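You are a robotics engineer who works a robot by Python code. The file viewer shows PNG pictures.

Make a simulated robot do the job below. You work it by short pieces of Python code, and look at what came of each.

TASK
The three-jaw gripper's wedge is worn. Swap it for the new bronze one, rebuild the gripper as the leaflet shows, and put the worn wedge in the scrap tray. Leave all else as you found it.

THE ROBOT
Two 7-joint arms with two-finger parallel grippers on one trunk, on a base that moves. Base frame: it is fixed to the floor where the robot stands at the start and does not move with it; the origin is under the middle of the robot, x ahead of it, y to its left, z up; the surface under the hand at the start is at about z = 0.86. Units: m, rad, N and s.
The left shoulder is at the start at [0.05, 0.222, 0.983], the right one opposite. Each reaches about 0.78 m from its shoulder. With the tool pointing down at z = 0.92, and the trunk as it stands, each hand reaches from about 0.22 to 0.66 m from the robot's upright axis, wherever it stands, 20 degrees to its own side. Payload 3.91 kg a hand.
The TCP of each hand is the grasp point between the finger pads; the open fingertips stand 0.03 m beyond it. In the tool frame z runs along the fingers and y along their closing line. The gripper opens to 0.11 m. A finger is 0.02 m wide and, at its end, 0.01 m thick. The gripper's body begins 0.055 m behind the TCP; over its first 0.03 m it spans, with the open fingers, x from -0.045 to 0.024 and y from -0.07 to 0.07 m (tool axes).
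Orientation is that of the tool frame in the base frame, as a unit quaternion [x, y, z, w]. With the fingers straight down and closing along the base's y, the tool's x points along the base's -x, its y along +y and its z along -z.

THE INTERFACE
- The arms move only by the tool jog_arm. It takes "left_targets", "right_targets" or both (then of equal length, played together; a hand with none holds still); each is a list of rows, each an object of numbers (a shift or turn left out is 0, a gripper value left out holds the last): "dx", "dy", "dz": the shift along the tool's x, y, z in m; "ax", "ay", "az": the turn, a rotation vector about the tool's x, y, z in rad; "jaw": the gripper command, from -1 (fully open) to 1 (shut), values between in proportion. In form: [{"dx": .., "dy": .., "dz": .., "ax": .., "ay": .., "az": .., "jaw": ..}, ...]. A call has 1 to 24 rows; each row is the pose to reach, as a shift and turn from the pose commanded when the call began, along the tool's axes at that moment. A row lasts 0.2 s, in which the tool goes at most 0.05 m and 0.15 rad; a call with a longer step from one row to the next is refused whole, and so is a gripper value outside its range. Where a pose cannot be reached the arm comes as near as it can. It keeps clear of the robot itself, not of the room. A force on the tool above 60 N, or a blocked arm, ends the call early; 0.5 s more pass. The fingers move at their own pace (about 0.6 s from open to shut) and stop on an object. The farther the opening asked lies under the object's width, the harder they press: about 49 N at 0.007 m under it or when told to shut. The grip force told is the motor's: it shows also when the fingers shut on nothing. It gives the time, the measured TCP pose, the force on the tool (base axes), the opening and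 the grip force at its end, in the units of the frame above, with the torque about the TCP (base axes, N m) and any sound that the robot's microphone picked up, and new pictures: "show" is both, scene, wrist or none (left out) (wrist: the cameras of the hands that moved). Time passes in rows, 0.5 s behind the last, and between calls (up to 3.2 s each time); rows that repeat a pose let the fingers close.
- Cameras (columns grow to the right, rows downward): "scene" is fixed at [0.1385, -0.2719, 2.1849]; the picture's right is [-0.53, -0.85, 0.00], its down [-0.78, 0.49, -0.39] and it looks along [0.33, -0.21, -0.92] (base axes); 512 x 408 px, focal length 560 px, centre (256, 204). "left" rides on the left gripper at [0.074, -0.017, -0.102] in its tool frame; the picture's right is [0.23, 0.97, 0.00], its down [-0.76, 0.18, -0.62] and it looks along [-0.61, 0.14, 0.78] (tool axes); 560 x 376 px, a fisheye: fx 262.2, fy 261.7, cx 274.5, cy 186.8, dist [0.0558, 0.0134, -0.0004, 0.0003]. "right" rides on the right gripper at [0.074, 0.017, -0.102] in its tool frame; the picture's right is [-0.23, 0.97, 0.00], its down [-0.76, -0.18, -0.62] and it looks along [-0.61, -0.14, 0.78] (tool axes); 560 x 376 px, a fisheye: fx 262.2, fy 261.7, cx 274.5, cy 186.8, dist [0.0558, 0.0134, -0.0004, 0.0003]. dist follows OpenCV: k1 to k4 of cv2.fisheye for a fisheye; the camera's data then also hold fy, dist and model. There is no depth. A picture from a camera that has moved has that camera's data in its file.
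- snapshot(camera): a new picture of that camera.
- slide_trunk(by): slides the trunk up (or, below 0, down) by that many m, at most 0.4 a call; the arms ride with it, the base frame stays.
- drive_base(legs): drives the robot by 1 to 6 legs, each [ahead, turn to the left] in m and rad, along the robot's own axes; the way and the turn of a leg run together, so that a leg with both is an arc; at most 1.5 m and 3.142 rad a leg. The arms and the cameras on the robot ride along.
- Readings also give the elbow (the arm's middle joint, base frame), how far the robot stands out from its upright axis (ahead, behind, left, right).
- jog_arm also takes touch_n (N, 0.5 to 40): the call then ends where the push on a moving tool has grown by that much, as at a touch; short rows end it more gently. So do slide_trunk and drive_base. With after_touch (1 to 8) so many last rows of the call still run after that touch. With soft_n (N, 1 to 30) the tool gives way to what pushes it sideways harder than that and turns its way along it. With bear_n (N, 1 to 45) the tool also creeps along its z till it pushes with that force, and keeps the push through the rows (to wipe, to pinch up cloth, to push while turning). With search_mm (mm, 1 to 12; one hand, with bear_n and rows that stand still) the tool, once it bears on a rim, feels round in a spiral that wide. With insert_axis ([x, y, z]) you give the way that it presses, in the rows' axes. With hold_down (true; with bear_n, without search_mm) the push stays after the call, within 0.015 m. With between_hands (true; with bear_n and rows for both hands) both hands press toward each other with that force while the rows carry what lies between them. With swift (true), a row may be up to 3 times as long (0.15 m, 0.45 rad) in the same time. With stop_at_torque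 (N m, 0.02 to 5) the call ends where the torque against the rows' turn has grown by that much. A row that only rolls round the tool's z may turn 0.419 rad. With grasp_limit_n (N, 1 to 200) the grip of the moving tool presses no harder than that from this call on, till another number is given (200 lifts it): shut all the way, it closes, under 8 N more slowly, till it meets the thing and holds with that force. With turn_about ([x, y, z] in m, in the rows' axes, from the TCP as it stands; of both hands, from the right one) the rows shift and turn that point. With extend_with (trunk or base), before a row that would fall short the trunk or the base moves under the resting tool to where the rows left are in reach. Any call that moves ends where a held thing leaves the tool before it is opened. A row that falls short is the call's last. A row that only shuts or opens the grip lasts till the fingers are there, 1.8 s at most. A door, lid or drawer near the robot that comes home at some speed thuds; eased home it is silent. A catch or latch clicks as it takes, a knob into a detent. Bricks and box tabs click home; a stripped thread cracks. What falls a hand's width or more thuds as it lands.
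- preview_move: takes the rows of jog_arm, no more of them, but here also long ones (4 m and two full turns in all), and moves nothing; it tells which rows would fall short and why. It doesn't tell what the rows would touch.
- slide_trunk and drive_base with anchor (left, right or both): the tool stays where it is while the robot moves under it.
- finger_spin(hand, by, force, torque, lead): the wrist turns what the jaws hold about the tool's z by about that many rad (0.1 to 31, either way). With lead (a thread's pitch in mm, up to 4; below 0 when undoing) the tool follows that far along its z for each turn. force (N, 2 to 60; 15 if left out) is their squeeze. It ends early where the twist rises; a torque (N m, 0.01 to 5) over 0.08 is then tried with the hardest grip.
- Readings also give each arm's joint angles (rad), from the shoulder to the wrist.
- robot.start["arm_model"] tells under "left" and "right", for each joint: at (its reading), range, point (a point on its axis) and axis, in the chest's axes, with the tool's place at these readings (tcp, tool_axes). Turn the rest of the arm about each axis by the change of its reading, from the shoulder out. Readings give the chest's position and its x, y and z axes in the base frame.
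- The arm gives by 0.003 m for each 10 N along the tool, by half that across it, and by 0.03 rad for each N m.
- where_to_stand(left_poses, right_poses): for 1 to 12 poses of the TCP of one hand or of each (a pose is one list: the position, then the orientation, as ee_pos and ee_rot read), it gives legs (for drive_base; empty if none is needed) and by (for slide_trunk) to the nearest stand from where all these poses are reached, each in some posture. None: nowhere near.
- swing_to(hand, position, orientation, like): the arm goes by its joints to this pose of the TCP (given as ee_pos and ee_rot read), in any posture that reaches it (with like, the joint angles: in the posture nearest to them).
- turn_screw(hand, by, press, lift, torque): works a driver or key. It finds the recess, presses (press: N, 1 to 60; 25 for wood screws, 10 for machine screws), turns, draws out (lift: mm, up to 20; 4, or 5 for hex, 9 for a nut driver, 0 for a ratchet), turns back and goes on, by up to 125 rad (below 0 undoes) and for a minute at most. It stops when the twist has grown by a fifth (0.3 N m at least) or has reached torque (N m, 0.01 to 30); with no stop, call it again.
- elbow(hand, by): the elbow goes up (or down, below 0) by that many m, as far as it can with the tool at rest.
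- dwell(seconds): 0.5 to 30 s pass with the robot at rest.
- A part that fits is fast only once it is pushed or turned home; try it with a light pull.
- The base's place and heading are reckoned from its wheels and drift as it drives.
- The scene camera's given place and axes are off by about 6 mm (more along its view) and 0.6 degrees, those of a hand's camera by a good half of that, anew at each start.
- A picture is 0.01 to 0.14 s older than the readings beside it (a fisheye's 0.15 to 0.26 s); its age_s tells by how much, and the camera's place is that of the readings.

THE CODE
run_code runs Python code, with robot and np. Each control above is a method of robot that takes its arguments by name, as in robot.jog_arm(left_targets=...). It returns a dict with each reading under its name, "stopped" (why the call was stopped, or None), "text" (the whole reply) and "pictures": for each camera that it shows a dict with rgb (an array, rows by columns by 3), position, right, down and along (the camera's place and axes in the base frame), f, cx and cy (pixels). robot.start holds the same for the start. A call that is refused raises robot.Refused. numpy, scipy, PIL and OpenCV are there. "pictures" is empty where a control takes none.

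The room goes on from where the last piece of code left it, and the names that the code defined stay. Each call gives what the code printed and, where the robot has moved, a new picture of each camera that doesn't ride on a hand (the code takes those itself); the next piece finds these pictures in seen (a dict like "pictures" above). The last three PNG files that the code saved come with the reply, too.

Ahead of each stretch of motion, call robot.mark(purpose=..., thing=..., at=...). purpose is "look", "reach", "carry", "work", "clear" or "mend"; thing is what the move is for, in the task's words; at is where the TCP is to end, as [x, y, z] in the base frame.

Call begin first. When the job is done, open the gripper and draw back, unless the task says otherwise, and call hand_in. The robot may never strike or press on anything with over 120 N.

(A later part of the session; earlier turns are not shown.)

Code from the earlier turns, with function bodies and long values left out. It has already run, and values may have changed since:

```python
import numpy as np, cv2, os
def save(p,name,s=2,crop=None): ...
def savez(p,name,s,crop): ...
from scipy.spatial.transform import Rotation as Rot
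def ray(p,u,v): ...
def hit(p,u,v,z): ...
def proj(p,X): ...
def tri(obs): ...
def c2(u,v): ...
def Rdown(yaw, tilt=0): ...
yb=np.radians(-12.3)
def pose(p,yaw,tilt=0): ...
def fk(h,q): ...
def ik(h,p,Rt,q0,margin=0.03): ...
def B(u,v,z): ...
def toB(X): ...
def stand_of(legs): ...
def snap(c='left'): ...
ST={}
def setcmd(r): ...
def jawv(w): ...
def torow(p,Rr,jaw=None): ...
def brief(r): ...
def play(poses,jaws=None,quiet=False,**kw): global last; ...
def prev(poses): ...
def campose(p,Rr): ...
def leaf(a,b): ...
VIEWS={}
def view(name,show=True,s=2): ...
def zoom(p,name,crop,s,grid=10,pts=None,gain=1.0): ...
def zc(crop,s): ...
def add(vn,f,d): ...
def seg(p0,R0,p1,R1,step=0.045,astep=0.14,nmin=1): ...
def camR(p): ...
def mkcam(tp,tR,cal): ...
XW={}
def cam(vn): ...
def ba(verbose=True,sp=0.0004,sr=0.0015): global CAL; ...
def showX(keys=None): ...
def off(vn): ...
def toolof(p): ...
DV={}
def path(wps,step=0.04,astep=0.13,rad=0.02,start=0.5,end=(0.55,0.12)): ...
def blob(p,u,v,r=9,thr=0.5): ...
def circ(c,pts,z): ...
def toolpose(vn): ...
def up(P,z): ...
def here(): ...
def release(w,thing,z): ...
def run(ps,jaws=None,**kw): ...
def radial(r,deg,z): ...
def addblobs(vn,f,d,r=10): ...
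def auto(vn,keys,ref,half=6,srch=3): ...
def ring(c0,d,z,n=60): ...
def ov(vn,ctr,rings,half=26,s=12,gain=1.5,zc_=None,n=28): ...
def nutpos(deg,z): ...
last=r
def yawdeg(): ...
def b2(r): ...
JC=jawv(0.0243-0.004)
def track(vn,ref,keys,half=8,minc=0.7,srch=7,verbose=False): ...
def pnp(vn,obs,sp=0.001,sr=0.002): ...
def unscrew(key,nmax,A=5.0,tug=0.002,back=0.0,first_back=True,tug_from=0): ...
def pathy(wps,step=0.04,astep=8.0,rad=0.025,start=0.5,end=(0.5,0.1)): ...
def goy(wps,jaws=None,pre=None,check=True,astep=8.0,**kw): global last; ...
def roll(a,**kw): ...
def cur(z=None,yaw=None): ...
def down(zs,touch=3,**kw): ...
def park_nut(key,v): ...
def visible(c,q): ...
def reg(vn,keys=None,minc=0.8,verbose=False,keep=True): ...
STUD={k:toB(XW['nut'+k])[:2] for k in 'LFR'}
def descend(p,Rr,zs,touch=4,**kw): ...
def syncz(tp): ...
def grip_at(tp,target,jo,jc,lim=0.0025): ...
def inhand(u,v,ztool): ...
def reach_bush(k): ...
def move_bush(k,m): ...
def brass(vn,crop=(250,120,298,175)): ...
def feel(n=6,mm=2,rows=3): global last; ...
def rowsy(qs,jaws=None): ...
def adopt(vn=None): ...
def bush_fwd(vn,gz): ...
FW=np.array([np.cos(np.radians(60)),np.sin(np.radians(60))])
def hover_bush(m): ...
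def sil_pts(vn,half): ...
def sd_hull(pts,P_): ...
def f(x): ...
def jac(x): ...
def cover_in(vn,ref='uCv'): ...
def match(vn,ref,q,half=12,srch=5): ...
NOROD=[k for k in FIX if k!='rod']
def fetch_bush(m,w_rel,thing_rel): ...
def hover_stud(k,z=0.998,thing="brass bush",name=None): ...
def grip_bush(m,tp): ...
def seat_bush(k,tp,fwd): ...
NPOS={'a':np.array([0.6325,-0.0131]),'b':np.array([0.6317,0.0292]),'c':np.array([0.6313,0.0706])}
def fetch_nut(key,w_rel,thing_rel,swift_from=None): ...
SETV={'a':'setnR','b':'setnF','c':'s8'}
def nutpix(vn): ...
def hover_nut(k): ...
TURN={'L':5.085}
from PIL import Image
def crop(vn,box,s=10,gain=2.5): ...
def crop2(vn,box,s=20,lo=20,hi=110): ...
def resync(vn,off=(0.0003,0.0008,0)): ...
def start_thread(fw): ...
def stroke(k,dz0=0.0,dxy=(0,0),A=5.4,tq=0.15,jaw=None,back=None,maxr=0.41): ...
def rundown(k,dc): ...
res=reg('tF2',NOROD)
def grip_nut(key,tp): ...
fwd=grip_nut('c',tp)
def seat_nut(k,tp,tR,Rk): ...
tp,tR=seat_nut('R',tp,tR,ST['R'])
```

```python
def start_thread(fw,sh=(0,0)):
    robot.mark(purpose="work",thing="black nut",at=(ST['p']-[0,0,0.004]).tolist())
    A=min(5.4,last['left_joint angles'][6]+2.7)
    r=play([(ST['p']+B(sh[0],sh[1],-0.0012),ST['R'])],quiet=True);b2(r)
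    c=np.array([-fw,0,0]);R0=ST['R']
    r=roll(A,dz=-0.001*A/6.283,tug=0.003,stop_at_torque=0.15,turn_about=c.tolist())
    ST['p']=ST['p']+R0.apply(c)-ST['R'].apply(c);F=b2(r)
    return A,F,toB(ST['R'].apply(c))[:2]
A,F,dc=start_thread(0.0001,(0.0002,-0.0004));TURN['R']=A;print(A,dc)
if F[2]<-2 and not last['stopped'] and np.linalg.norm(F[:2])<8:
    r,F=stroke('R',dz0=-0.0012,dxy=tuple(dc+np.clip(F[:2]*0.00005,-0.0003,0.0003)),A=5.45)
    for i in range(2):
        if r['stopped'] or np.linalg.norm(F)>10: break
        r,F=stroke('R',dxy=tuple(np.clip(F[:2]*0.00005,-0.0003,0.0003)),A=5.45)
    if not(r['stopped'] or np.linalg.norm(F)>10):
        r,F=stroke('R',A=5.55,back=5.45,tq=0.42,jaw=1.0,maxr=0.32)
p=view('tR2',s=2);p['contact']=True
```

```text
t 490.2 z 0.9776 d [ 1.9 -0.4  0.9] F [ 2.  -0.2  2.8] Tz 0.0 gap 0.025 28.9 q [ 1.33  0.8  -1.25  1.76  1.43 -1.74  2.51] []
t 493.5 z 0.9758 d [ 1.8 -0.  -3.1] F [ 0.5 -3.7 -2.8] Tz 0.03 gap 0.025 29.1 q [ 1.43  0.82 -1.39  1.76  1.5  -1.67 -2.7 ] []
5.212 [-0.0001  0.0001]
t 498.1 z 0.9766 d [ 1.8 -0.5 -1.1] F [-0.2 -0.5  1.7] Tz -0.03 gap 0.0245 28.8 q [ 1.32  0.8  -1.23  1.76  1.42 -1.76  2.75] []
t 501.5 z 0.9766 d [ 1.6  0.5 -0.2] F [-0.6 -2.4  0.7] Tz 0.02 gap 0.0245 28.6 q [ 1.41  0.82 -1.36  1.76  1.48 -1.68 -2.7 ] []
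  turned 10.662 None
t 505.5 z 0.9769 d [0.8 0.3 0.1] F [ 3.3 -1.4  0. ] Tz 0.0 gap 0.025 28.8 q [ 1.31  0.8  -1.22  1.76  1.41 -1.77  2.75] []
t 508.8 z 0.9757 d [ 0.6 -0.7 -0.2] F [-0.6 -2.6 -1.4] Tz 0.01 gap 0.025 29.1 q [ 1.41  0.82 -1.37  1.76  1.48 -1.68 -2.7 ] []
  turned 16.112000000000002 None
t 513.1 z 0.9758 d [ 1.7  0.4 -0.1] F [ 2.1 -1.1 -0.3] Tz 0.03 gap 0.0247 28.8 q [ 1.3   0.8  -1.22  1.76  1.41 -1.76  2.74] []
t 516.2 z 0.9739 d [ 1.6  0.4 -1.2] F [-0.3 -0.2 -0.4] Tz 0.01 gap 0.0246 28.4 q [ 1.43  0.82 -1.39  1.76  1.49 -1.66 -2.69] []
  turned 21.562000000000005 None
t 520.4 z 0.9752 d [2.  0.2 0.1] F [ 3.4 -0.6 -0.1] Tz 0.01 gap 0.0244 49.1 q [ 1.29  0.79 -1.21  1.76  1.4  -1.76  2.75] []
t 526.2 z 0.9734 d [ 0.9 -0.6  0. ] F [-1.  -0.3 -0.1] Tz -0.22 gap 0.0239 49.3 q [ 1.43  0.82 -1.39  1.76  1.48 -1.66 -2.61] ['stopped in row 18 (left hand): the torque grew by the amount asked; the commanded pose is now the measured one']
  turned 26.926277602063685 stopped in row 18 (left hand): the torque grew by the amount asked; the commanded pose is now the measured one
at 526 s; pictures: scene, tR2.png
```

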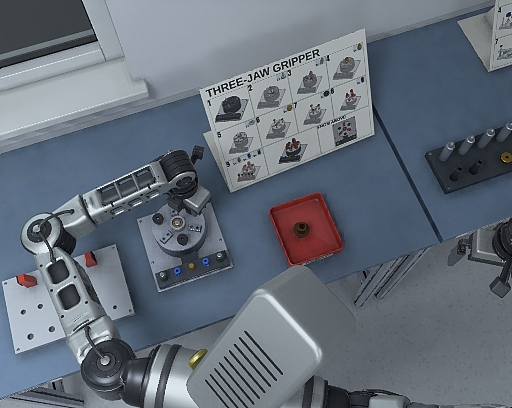

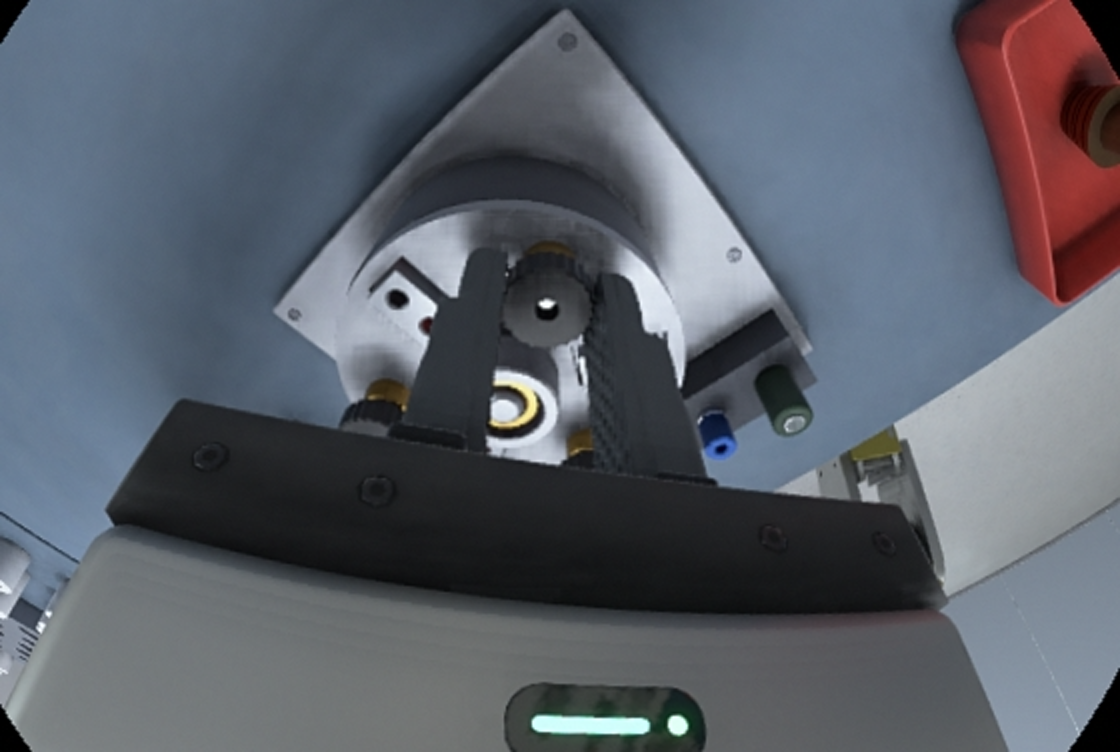

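```python
def sheet(vns,fn,box=(120,20,440,260),s=1.6,cols=3):
    ims=[np.array(Image.fromarray(VIEWS[v]['rgb'][box[1]:box[3],box[0]:box[2]]).resize((int((box[2]-box[0])*s),int((box[3]-box[1])*s)),Image.BICUBIC)) for v in vns]
    while len(ims)%cols: ims.append(np.zeros_like(ims[0]))
    Image.fromarray(np.vstack([np.hstack(ims[i:i+cols]) for i in range(0,len(ims),cols)])).save(fn)
sheet(['v2','gC','upC','p1','p1d','p1e'],'a.png');sheet(['aA','gA','hA','dA','aB','gB','hB','dB'],'b.png',s=1.35,cols=4)
for v in ['gC','upC','p1','p1d','p1e','aA','gA','hA','dA','aB','gB','hB','dB']:
    tp,tR=toolpose(v);y=tR.apply([0,1,0]);z=tR.apply([0,0,1])
    print(v,toB(tp),'yaw %.2f'%np.degrees(np.arctan2(-y[0],y[1])-yb),'z',toB(z),VIEWS[v]['gap'])
print({k:toB(x) for k,x in XW.items()});print(NOROD)
```

```text
gC [ 0.6802 -0.1697  0.9928] yaw -59.42 z [ 0.0003  0.0018 -1.    ] 0.0174
upC [ 0.6798 -0.1703  1.0124] yaw -59.39 z [ 0.002   0.0013 -1.    ] 0.0174
p1 [0.6951 0.001  0.9766] yaw -89.65 z [ 0.0016 -0.002  -1.    ] 0.0174
p1d [0.6941 0.0231 0.9419] yaw -90.01 z [ 0.0033 -0.0022 -1.    ] 0.0174
p1e [0.6958 0.0198 0.9343] yaw -89.99 z [ 0.0033 -0.0012 -1.    ] 0.0174
aA [ 0.7375 -0.2029  0.992 ] yaw 0.52 z [ 0.0014  0.001  -1.    ] 0.0401
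gA [ 0.7374 -0.203   0.9915] yaw 0.49 z [ 0.0025 -0.0005 -1.    ] 0.0175
hA [0.6956 0.0933 0.9542] yaw 90.26 z [-0.0013 -0.003  -1.    ] 0.0175
dA [0.6953 0.0932 0.9333] yaw 90.22 z [ 0.0027  0.     -1.    ] 0.0175
aB [ 0.6815 -0.2371  0.9941] yaw 61.02 z [-0.0025  0.0001 -1.    ] 0.0397
gB [ 0.6817 -0.2362  0.992 ] yaw 60.61 z [-0.0019 -0.0013 -1.    ] 0.0177
hB [0.6947 0.1732 0.9534] yaw 90.18 z [-0.0006 -0.0012 -1.    ] 0.0177
dB [0.695  0.174  0.9335] yaw 90.18 z [ 0.0007 -0.0027 -1.    ] 0.0177
{'nutF': array([ 0.6543, -0.2029,  0.9527]), 'nutR': array([ 0.7234, -0.2422,  0.953 ]), 'nutL': array([ 0.7232, -0.1626,  0.9525]), 'rod': array([ 0.7001, -0.2028,  0.9443]), 'sRF': array([ 0.652 , -0.2894,  0.8678]), 'sRB': array([ 0.7654, -0.2887,  0.8683]), 'pBR': array([ 0.7164, -0.0345,  0.8755]), 'wtop': array([ 0.9048, -0.0591,  0.9043]), 'B1': array([ 0.6713, -0.2362,  0.9859]), 'B2': array([ 0.6781, -0.2245,  0.9855]), 'B3': array([ 0.6928, -0.2325,  0.9868]), 'B4': array([ 0.6861, -0.2445,  0.9861]), 'C1': array([ 0.6703, -0.1691,  0.9866]), 'C2': array([ 0.6849, -0.1607,  0.986 ]), 'C3': array([ 0.6926, -0.1724,  0.9851]), 'C4': array([ 0.6779, -0.1807,  0.9856]), 'A1': array([ 0.7307, -0.2111,  0.9845]), 'A2': array([ 0.7301, -0.194 ,  0.9852]), 'A3': array([ 0.7412, -0.1944,  0.9891]), 'A4': array([ 0.7443, -0.2111,  0.9849]), 'sLB': array([ 0.7647, -0.1155,  0.8675]), 'sLF': array([ 0.6508, -0.1159,  0.8672]), 'blueL': array([ 0.5973, -0.1681,  0.9133]), 'sil': array([ 0.5978, -0.2034,  0.9157]), 'blueR': array([ 0.5975, -0.238 ,  0.9129]), 'greenR': array([ 0.5977, -0.2728,  0.9215]), 'slC1': array([ 0.664 , -0.1581,  0.9278]), 'slC2': array([ 0.6786, -0.1486,  0.9299]), 'h1a': array([0.6963, 0.0156, 0.8754]), 'h1b': array([0.6962, 0.0296, 0.8754]), 'f1': array([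 0.5722, -0.003 ,  0.8748]), 'f2': array([0.5721, 0.0468, 0.8748]), 'pFR': array([ 0.5524, -0.0355,  0.8753]), 'Bo': array([ 0.6663, -0.2459,  0.9335]), 'slB1': array([ 0.6648, -0.2473,  0.9277]), 'Bi': array([ 0.6782, -0.2252,  0.9331]), 'h2a': array([0.6953, 0.0904, 0.8745]), 'jCi': array([ 0.6829, -0.1736,  0.9331]), 'jCo': array([ 0.6758, -0.1613,  0.9327]), 'f3': array([0.5719, 0.0963, 0.8753]), 'm1': array([0.6334, 0.1217, 0.8752]), 'f4': array([0.5715, 0.1462, 0.8752]), 'f5': array([0.5714, 0.1957, 0.8755]), 'jAi': array([ 0.734 , -0.203 ,  0.9344]), 'jAo': array([ 0.748 , -0.2025,  0.9337]), 'greenL': array([ 0.591 , -0.1279,  0.9129]), 'jBi': array([ 0.6838, -0.2319,  0.934 ]), 'jBo': array([ 0.6767, -0.2438,  0.9338]), 'm2': array([0.6329, 0.1621, 0.8745]), 'm3': array([0.6327, 0.2022, 0.8745]), 'pFL': array([0.5557, 0.2192, 0.8884]), 'pBL': array([0.7003, 0.2166, 0.8934])}
['f1', 'f2', 'f3', 'f4', 'f5', 'm1', 'm2', 'm3', 'pFR', 'pBR', 'sRF', 'sRB', 'sLF', 'sLB', 'blueL', 'blueR', 'greenL', 'greenR', 'sil', 'pFL', 'pBL']
at 526 s; pictures: a.png, b.png
```

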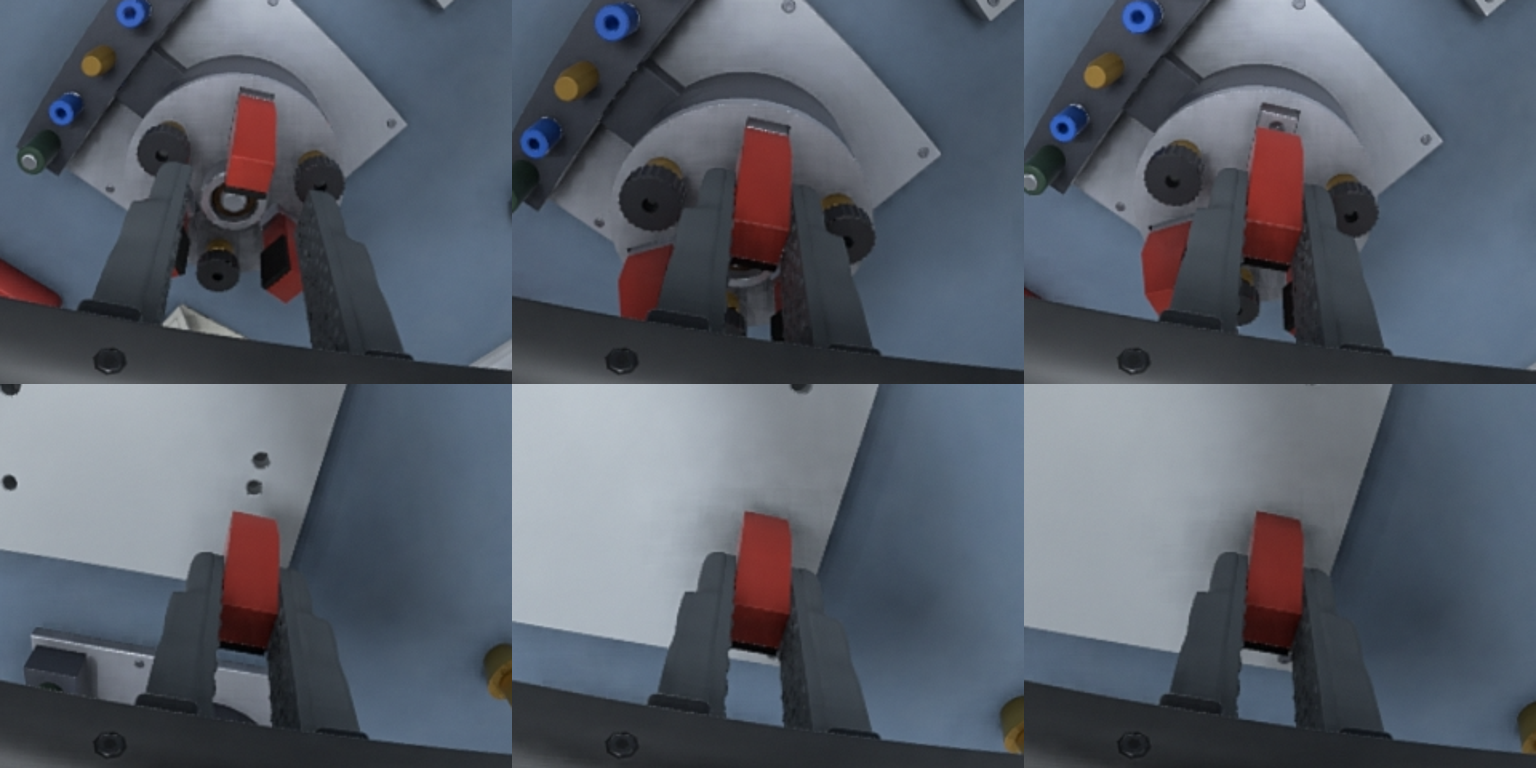

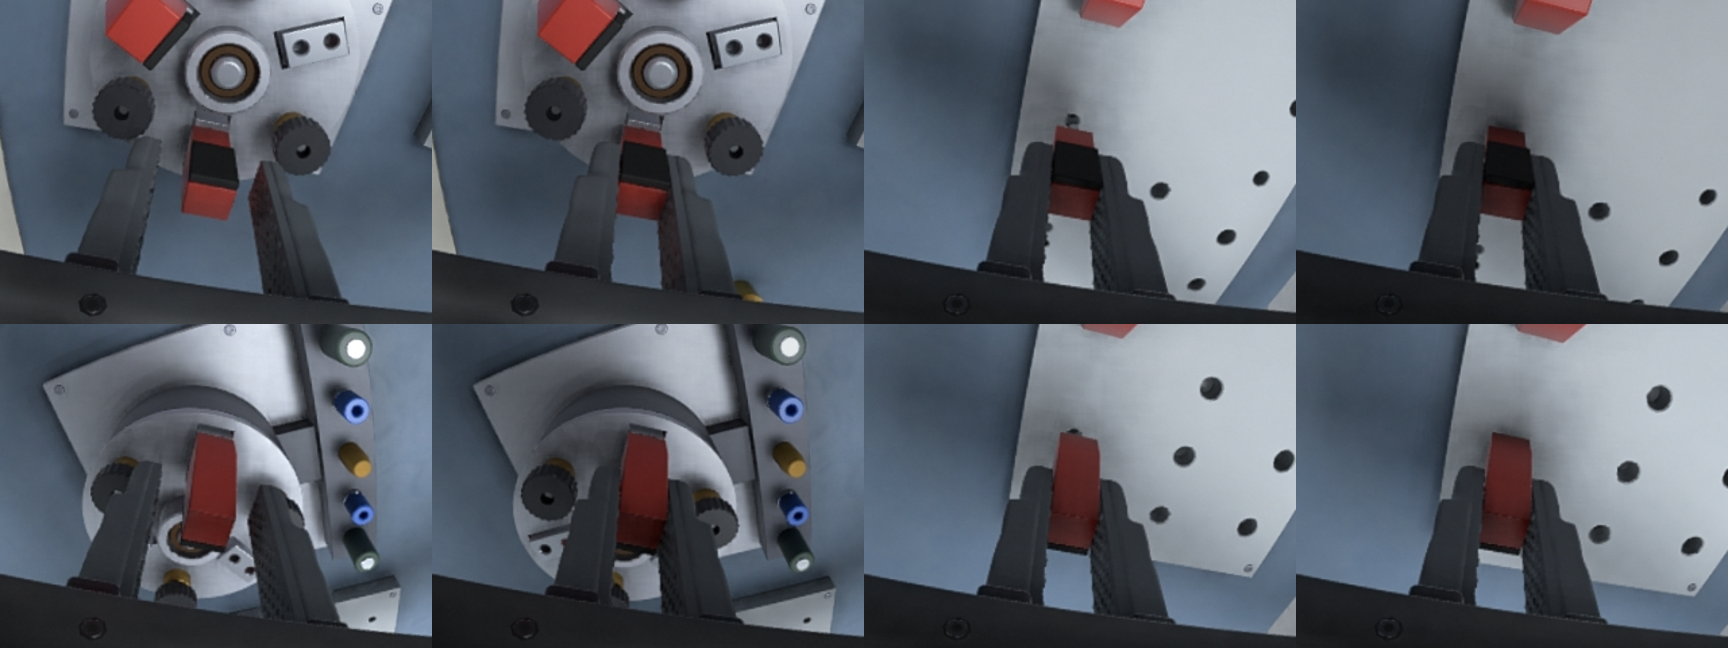

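```python
res=reg('tR2',NOROD)
Rm=Rot.from_quat(last['left_ee_rot']);Rn=Rot.from_rotvec([0,0,0.007])*Rm
ST['yaw']+=np.degrees((Rn*ST['R'].inv()).as_rotvec()[2]);ST['R']=Rn
ST['p']=(toolpose('tR2')[0]+np.array(last['left_ee_pos']))/2
print(cur())
FP={'C':(0.6958,0.0198,0.9341,-90.0,'p1e'),'A':(0.6953,0.0932,0.9335,90.2,'dA'),'B':(0.6950,0.1740,0.9336,90.2,'dB')}
release(0.032,"black nut",1.0)
u,v,z,yw,_=FP['C']
robot.mark(purpose="reach",thing="red finger",at=B(u,v,z).tolist())
y0=ST['yaw']
qs=[cur(1.01),(0.705,-0.10,1.01,(y0+yw)/2-5),(u,v,0.995,yw),(u,v,0.975,yw)];n=len(pathy(qs,astep=13))
goy(qs,jaws=[None]*3+[jawv(0.04)]*(n-3),astep=13)
goy([cur(0.948)],step=0.025,start=None)
p=view('fC',s=2);p['contact']=True;tp,tR=reg('fC',NOROD)
```

```text
reg tR2 (5, 0.06) ['sRF', 'sRB', 'sLB', 'blueR', 'greenR'] TCP [ 0.7231 -0.2417  0.9733] -cmd [ 1.7 -0.1 -0.1] [-2.5 -1.6 -3.4]
(np.float64(0.7226848375407364), np.float64(-0.2419382191153733), np.float64(0.9733270641302344), np.float64(-233.31305318619417))
t 530.0 B [0.6947 0.02   0.9758] dcmd mm [-1.1  0.2  0.8] drot [-0.002 -0.001  0.006] F [ 0.6 -0.6 -0.4] T [-0.01 -0.01 -0.01] gap 0.0404 grip 0.0 stop None
    ["left joints allow a turn about the tool's z of: [2.269, -3.491]"]
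   q [1.253, 1.733, -1.279, 2.15, 1.6, -1.522, -0.597] rows 14
t 531.0 B [0.6934 0.0196 0.9472] dcmd mm [-2.4 -0.2 -0.8] drot [-0.002 -0.001  0.008] F [-0.6  0.6 -0.1] T [-0.02  0.01 -0.02] gap 0.0404 grip 0.2 stop None
    ["left joints allow a turn about the tool's z of: [2.269, -3.491]"]
   q [1.203, 1.728, -1.332, 2.147, 1.55, -1.433, -0.595] rows 3
reg fC (4, 0.11) ['f1', 'f2', 'pFR', 'pBR'] TCP [0.694  0.0205 0.947 ] -cmd [-1.8  0.7 -1. ] [-1.1 -0.8  7. ]
at 531 s; pictures: scene, fC.png
```

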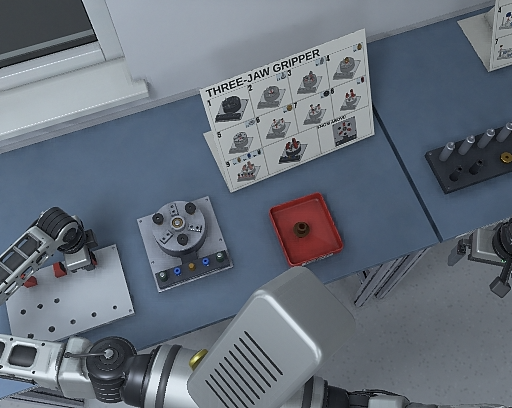

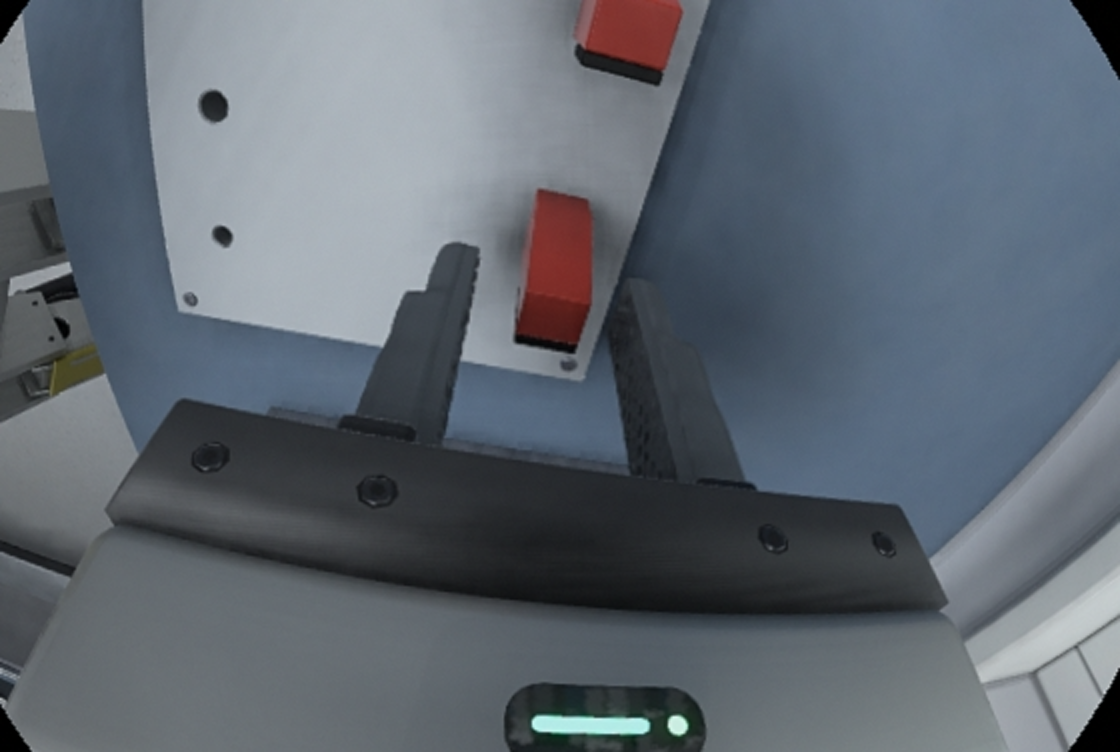

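```python
def grip_finger(k,tp,tR):
    u,v,z,yw,ref=FP[k]
    e=(tR*ST['R'].inv()).as_rotvec();em=(Rot.from_quat(last['left_ee_rot'])*ST['R'].inv()).as_rotvec();e=(e+em)/2
    ST['R']=Rot.from_rotvec(e)*ST['R'];ST['yaw']+=np.degrees(e[2]);ST['p']=(3*tp+np.array(last['left_ee_pos']))/4
    goy([(u,v,z+0.0004,yw)],step=0.012,start=None,jaws=jawv(0.03))
    r=play([here()],1.0,quiet=True);b2(r)
    vn='rg'+k;p=view(vn,s=3);p['contact']=True;return reg(vn,NOROD)
gp,gR=grip_finger('C',tp,tR)
print(match('rgC','p1e',(276,160),half=16),match('rgC','p1e',(279,108),half=10))
```

```text
t 531.8 B [0.6961 0.0186 0.9359] dcmd mm [ 0.3 -1.2  1.4] drot [-0.002 -0.004 -0.001] F [-0.2 -0.2  1.3] T [-0.01 -0.02 -0.01] gap 0.0302 grip 0.0 stop None
    ["left joints allow a turn about the tool's z of: [2.269, -3.491]"]
   q [1.18, 1.712, -1.351, 2.135, 1.527, -1.398, -0.599] rows 3
t 532.4 z 0.9357 d [-0.2  1.9  1.2] F [ 0.1 -0.3 -0.1] Tz 0.04 gap 0.0171 49.5 q [ 1.18  1.71 -1.35  2.13  1.53 -1.4  -0.6 ] []
reg rgC (3, 0.08) ['f1', 'f2', 'pFR'] TCP [0.6962 0.0206 0.9349] -cmd [0.4 0.8 0.4] [-2.8 -2.  -1.5]
(array([-0.25,  0.  ]), 0.99) (array([-0.5,  0. ]), 0.99)
at 532 s; pictures: scene, rgC.png
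```

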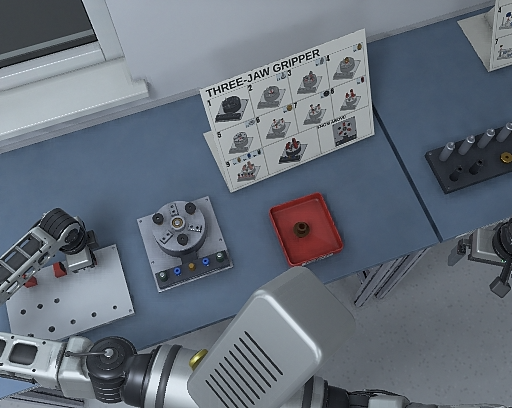

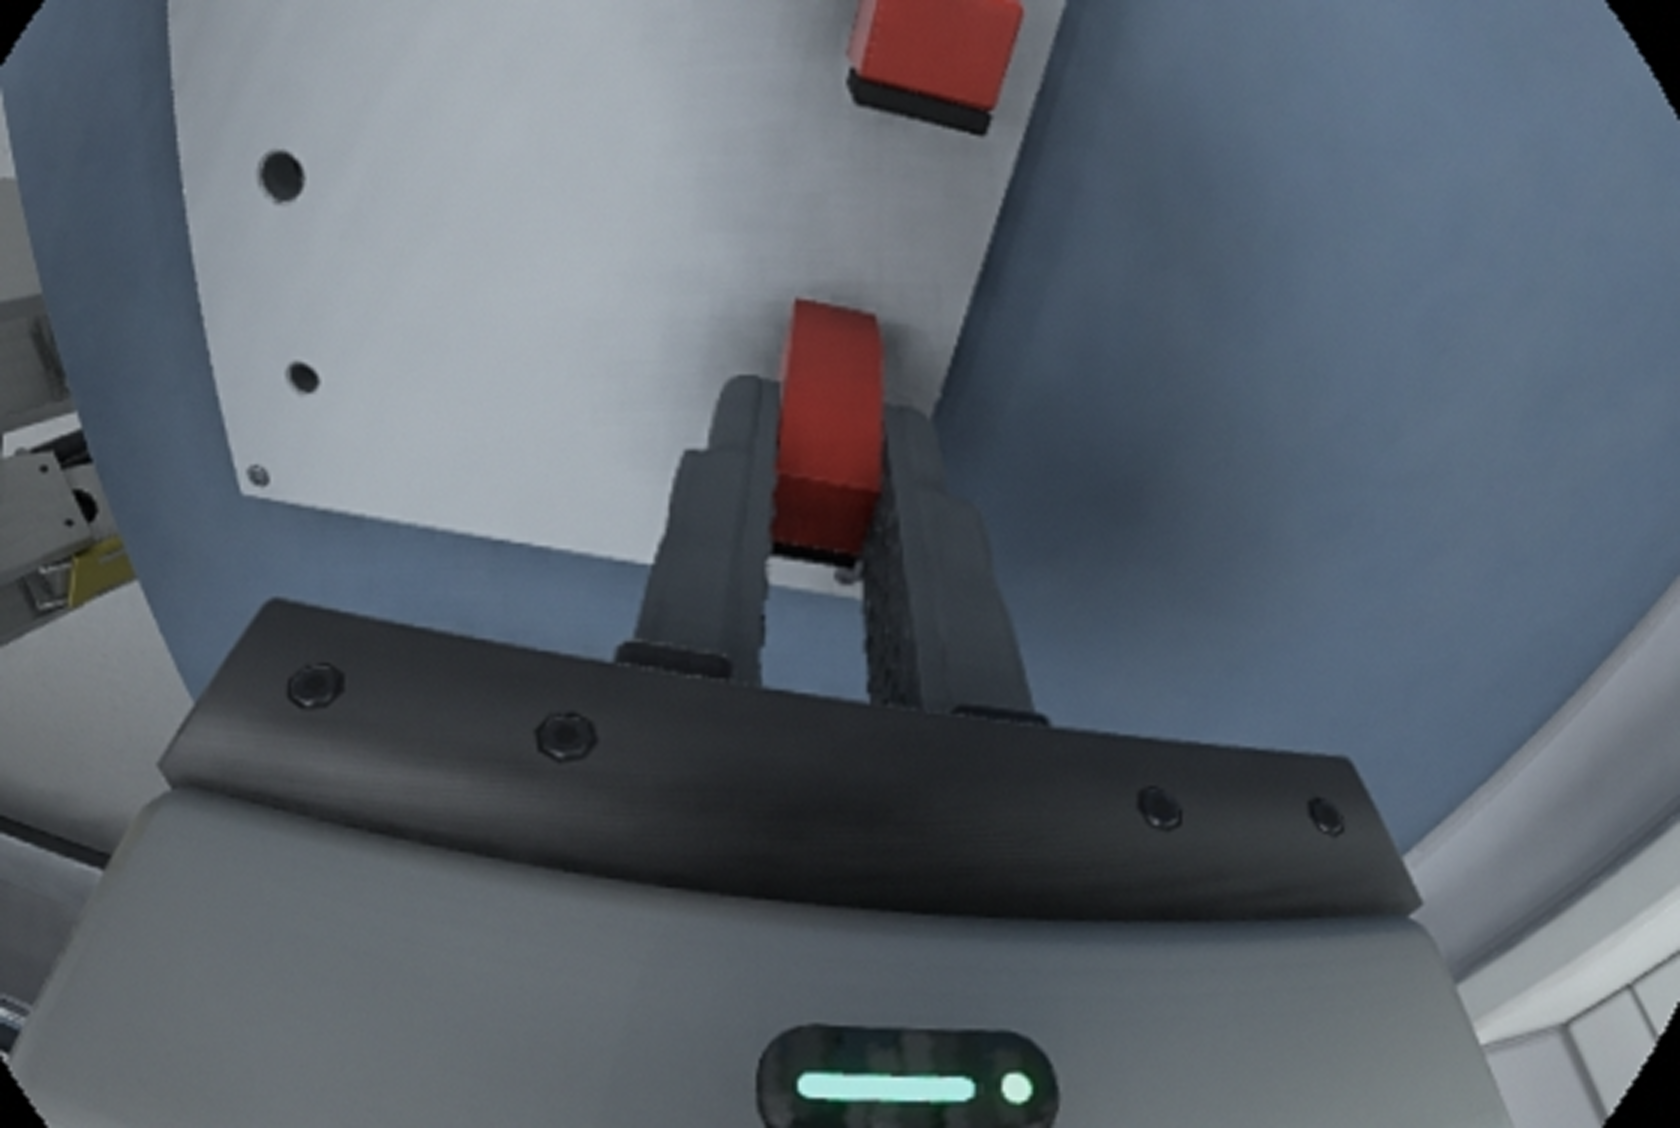

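```python
print(match('rgC','gC',(276,160),half=16),match('rgC','upC',(276,160),half=16))
HK=['jAi','jAo','jBi','jBo','jCi','jCo']
def holes(vns,keys=HK,z=0.9335):
    out={k:[] for k in keys}
    for vn in vns:
        if vn not in DV: 
            if reg(vn,NOROD) is None: continue
        c=cam(vn)
        for k in keys:
            q=proj(c,np.r_[XW[k][:2],z])
            if not visible(c,q) or (205<q[0]<345 and q[1]>118): continue
            try:
                rr=int(np.ceil(262*0.0052/np.linalg.norm(c['position']-XW[k])))
                e,pts=blob(VIEWS[vn],*q,r=rr)
                X=toB(hit(c,*e,z))[:2];P=np.array([toB(hit(c,*x,z))[:2] for x in pts]);d=2*np.linalg.norm(P-X,axis=1).mean()
                if np.linalg.norm(X-toB(XW[k])[:2])<0.002 and 0.004<d<0.0075: out[k].append((vn,*np.round(X,4),round(d,4)))
            except Exception as ex: pass
    return out
for nm,vns in (('now',['chk1','chk3','hnF','dnF','tF','tF2','hnR','dnR','tR2']),('before',['aA','gA','aB','gB','anL','gnL','anF','anR','s1','s2','sF1','sF2','abL','abF','abR'])):
    o=holes(vns);print(nm)
    for k in HK:
        if o[k]:
            a=np.array([x[1:] for x in o[k]],float);print(' ',k,len(a),np.median(a,0).round(4),a.std(0).round(4))
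```

```text
(array([ 0.25, -0.75]), 0.96) (array([ 0.  , -0.75]), 0.97)
reg chk1 (7, 0.41) ['pBR', 'sRF', 'sLB', 'blueL', 'blueR', 'greenR', 'sil'] TCP [ 0.7222 -0.1626  0.9755] -cmd [-1.6 -0.5 -0.8] [ 7.1 -1.9 24.9]
reg chk3 (7, 0.2) ['f3', 'f4', 'm1', 'pBR', 'sRB', 'sLF', 'sLB'] TCP [ 0.723  -0.1626  0.9744] -cmd [-0.8 -0.5  1.1] [ 1.9  4.3 12.8]
reg tF (5, 0.37) ['pBR', 'sRF', 'blueR', 'greenR', 'sil'] TCP [ 0.6549 -0.2032  0.9751] -cmd [ 1.8 -0.8 -2. ] [-2.2  1.9  5.8]
now
  jAi 3 [ 0.7344 -0.2027  0.0067] [0.0001 0.0002 0.0001]
  jAo 7 [ 0.7482 -0.2022  0.0069] [0.0002 0.0002 0.0004]
  jBi 6 [ 0.6835 -0.2318  0.0072] [0.0002 0.0002 0.0003]
  jBo 8 [ 0.6767 -0.2439  0.0072] [0.0002 0.0002 0.0003]
  jCi 1 [ 0.6837 -0.1737  0.0073] [0. 0. 0.]
  jCo 2 [ 0.6764 -0.1616  0.0074] [0.0001 0.     0.0001]
reg gB (7, 0.15) ['pFR', 'sRF', 'sRB', 'blueL', 'blueR', 'greenR', 'sil'] TCP [ 0.682  -0.2362  0.9916] -cmd [ 0.2  0.3 -0.4] [-1.6  3.6  0.2]
reg gnL (8, 0.31) ['f1', 'f2', 'f3', 'f4', 'pFR', 'sLF', 'blueL', 'greenL'] TCP [ 0.722  -0.1638  0.9709] -cmd [-1.2 -0.7 -0.3] [-1.9 -1.4 -2.8]
reg sF1 (4, 1.56) ['sil'] TCP [ 0.654  -0.2004  0.9755] -cmd [-0.2  2.4  1.2] [ -1.8   1.7 -10.3]
before
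  jAi 7 [ 0.7342 -0.2025  0.007 ] [0.0002 0.0004 0.0003]
  jAo 9 [ 0.7482 -0.2023  0.0072] [0.0002 0.0004 0.0001]
  jBi 3 [ 0.6834 -0.2318  0.0071] [0.0001 0.     0.0003]
  jBo 5 [ 0.6767 -0.2441  0.0072] [0.0007 0.0004 0.0006]
  jCi 4 [ 0.6831 -0.1738  0.0074] [0.0002 0.0001 0.    ]
  jCo 9 [ 0.676  -0.1617  0.0075] [0.0003 0.0001 0.0001]
at 532 s; pictures: none, as the robot has not moved
```

```python
GT={'C':(0.6804,-0.1698,0.9925,-59.6,'gC'),'A':(0.7375,-0.2029,0.9915,0.6,'gA'),'B':(0.6818,-0.2364,0.9919,60.6,'gB')}
def carry_finger(k,via):
    u,v,z,yw,ref=GT[k]
    robot.mark(purpose="carry",thing="red finger",at=B(u,v,z).tolist())
    q=cur()
    goy([cur(q[2]+0.006),cur(q[2]+0.013)],step=0.012,end=(1.0,),start=None,rad=0.001) if False else None
    goy([cur(q[2]+0.02),cur(1.025)]+via+[(u,v,1.045,yw),(u,v,1.013,yw)],start=0.25,astep=8.4)
    vn='rh'+k;p=view(vn,s=3);p['contact']=True;return reg(vn,NOROD)
tp,tR=carry_finger('C',[(0.688,-0.08,1.04,-75)])
sheet(['upC','rhC'],'a.png',box=(220,50,340,200),s=6,cols=2)
print(match('rhC','rgC',(276,160),half=16))
```

```text
t 534.7 B [ 0.6797 -0.1688  1.0131] dcmd mm [-0.7  1.   0.1] drot [ 0.003  0.    -0.005] F [ 0.1 -0.3 -1.3] T [-0.02  0.01  0.  ] gap 0.0171 grip 49.2 stop None
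    ["left joints allow a turn about the tool's z of: [3.491, -2.443]"]
   q [1.314, 1.04, -1.119, 2.059, 1.566, -1.836, 0.487] rows 10
reg rhC (8, 0.24) ['pBR', 'sRF', 'sLF', 'sLB', 'blueL', 'blueR', 'greenR', 'sil'] TCP [ 0.6809 -0.1698  1.0147] -cmd [0.5 0.  1.7] [ 3.5 -0.7 -4.5]
(array([0.  , 0.75]), 0.96)
at 535 s; pictures: scene, rhC.png, a.png
```

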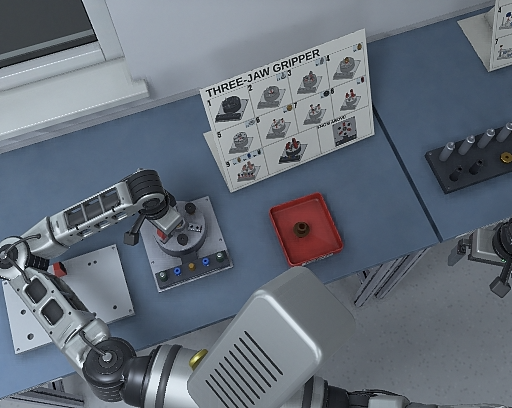

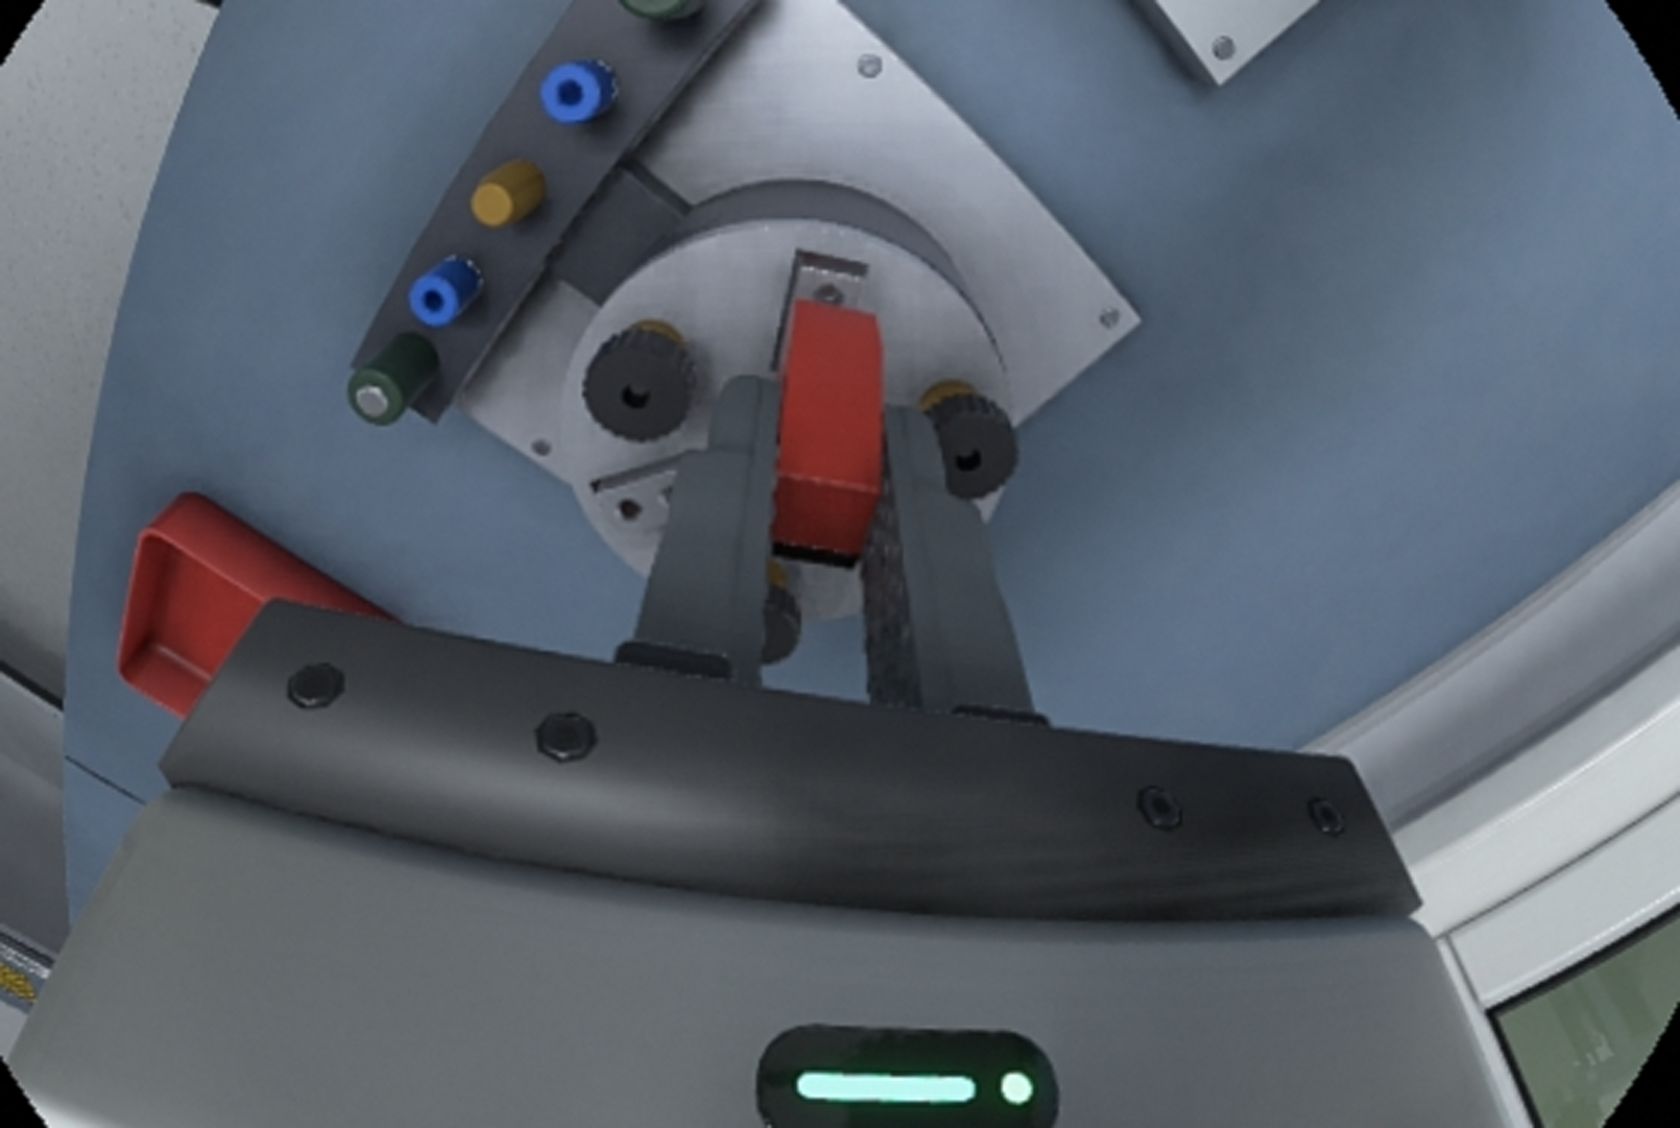

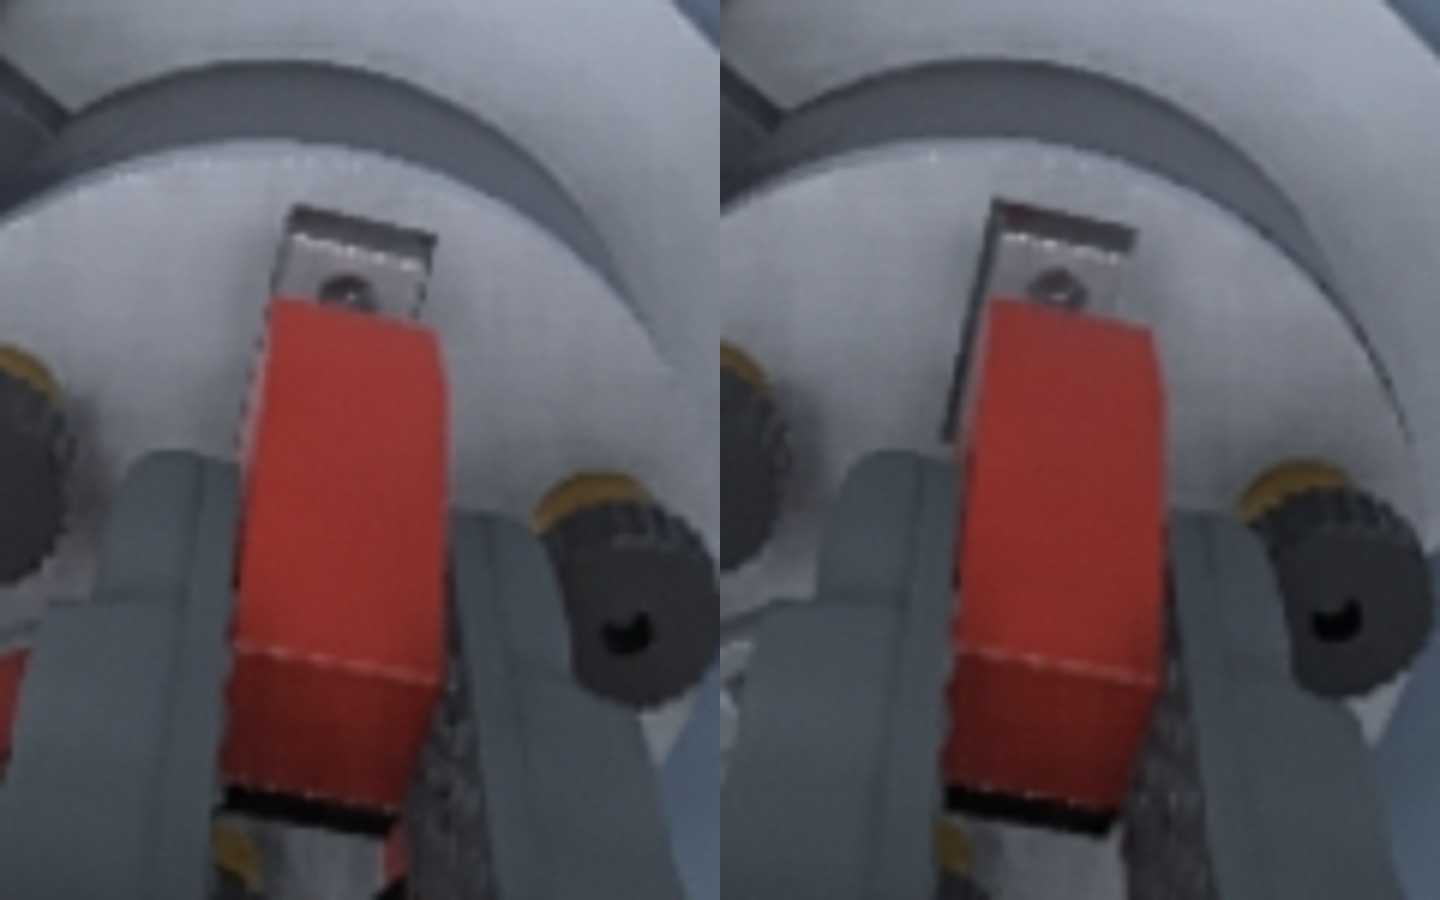

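```python
syncz(tp-[0,0,0.0004])
r=descend(ST['p']+B(-0.0005,-0.0002,0),ST['R'],[1.008,1.003,1.000,0.997,0.994,0.991,0.989],touch=5)
p=view('rdC',s=3);p['contact']=True;tp,tR=reg('rdC',NOROD)
sheet(['gC','rdC'],'a.png',box=(220,50,340,200),s=6,cols=2)
```

```text
t 536.7 B [ 0.6806 -0.1705  0.9952] dcmd mm [ 0.7 -0.5 -0.3] drot [ 0.003 -0.002 -0.005] F [ 1.1 -0.2  1. ] T [-0.01 -0.02  0.01] gap 0.0171 grip 49.0 stop stopped in row 7 (
    ['heard: snap']
reg rdC (8, 0.11) ['pBR', 'sRF', 'sLF', 'sLB', 'blueL', 'blueR', 'greenR', 'sil'] TCP [ 0.6808 -0.1697  0.9933] -cmd [ 0.9  0.3 -2.2] [ 1.9 -0.3 -5.7]
at 537 s; pictures: scene, rdC.png, a.png
```

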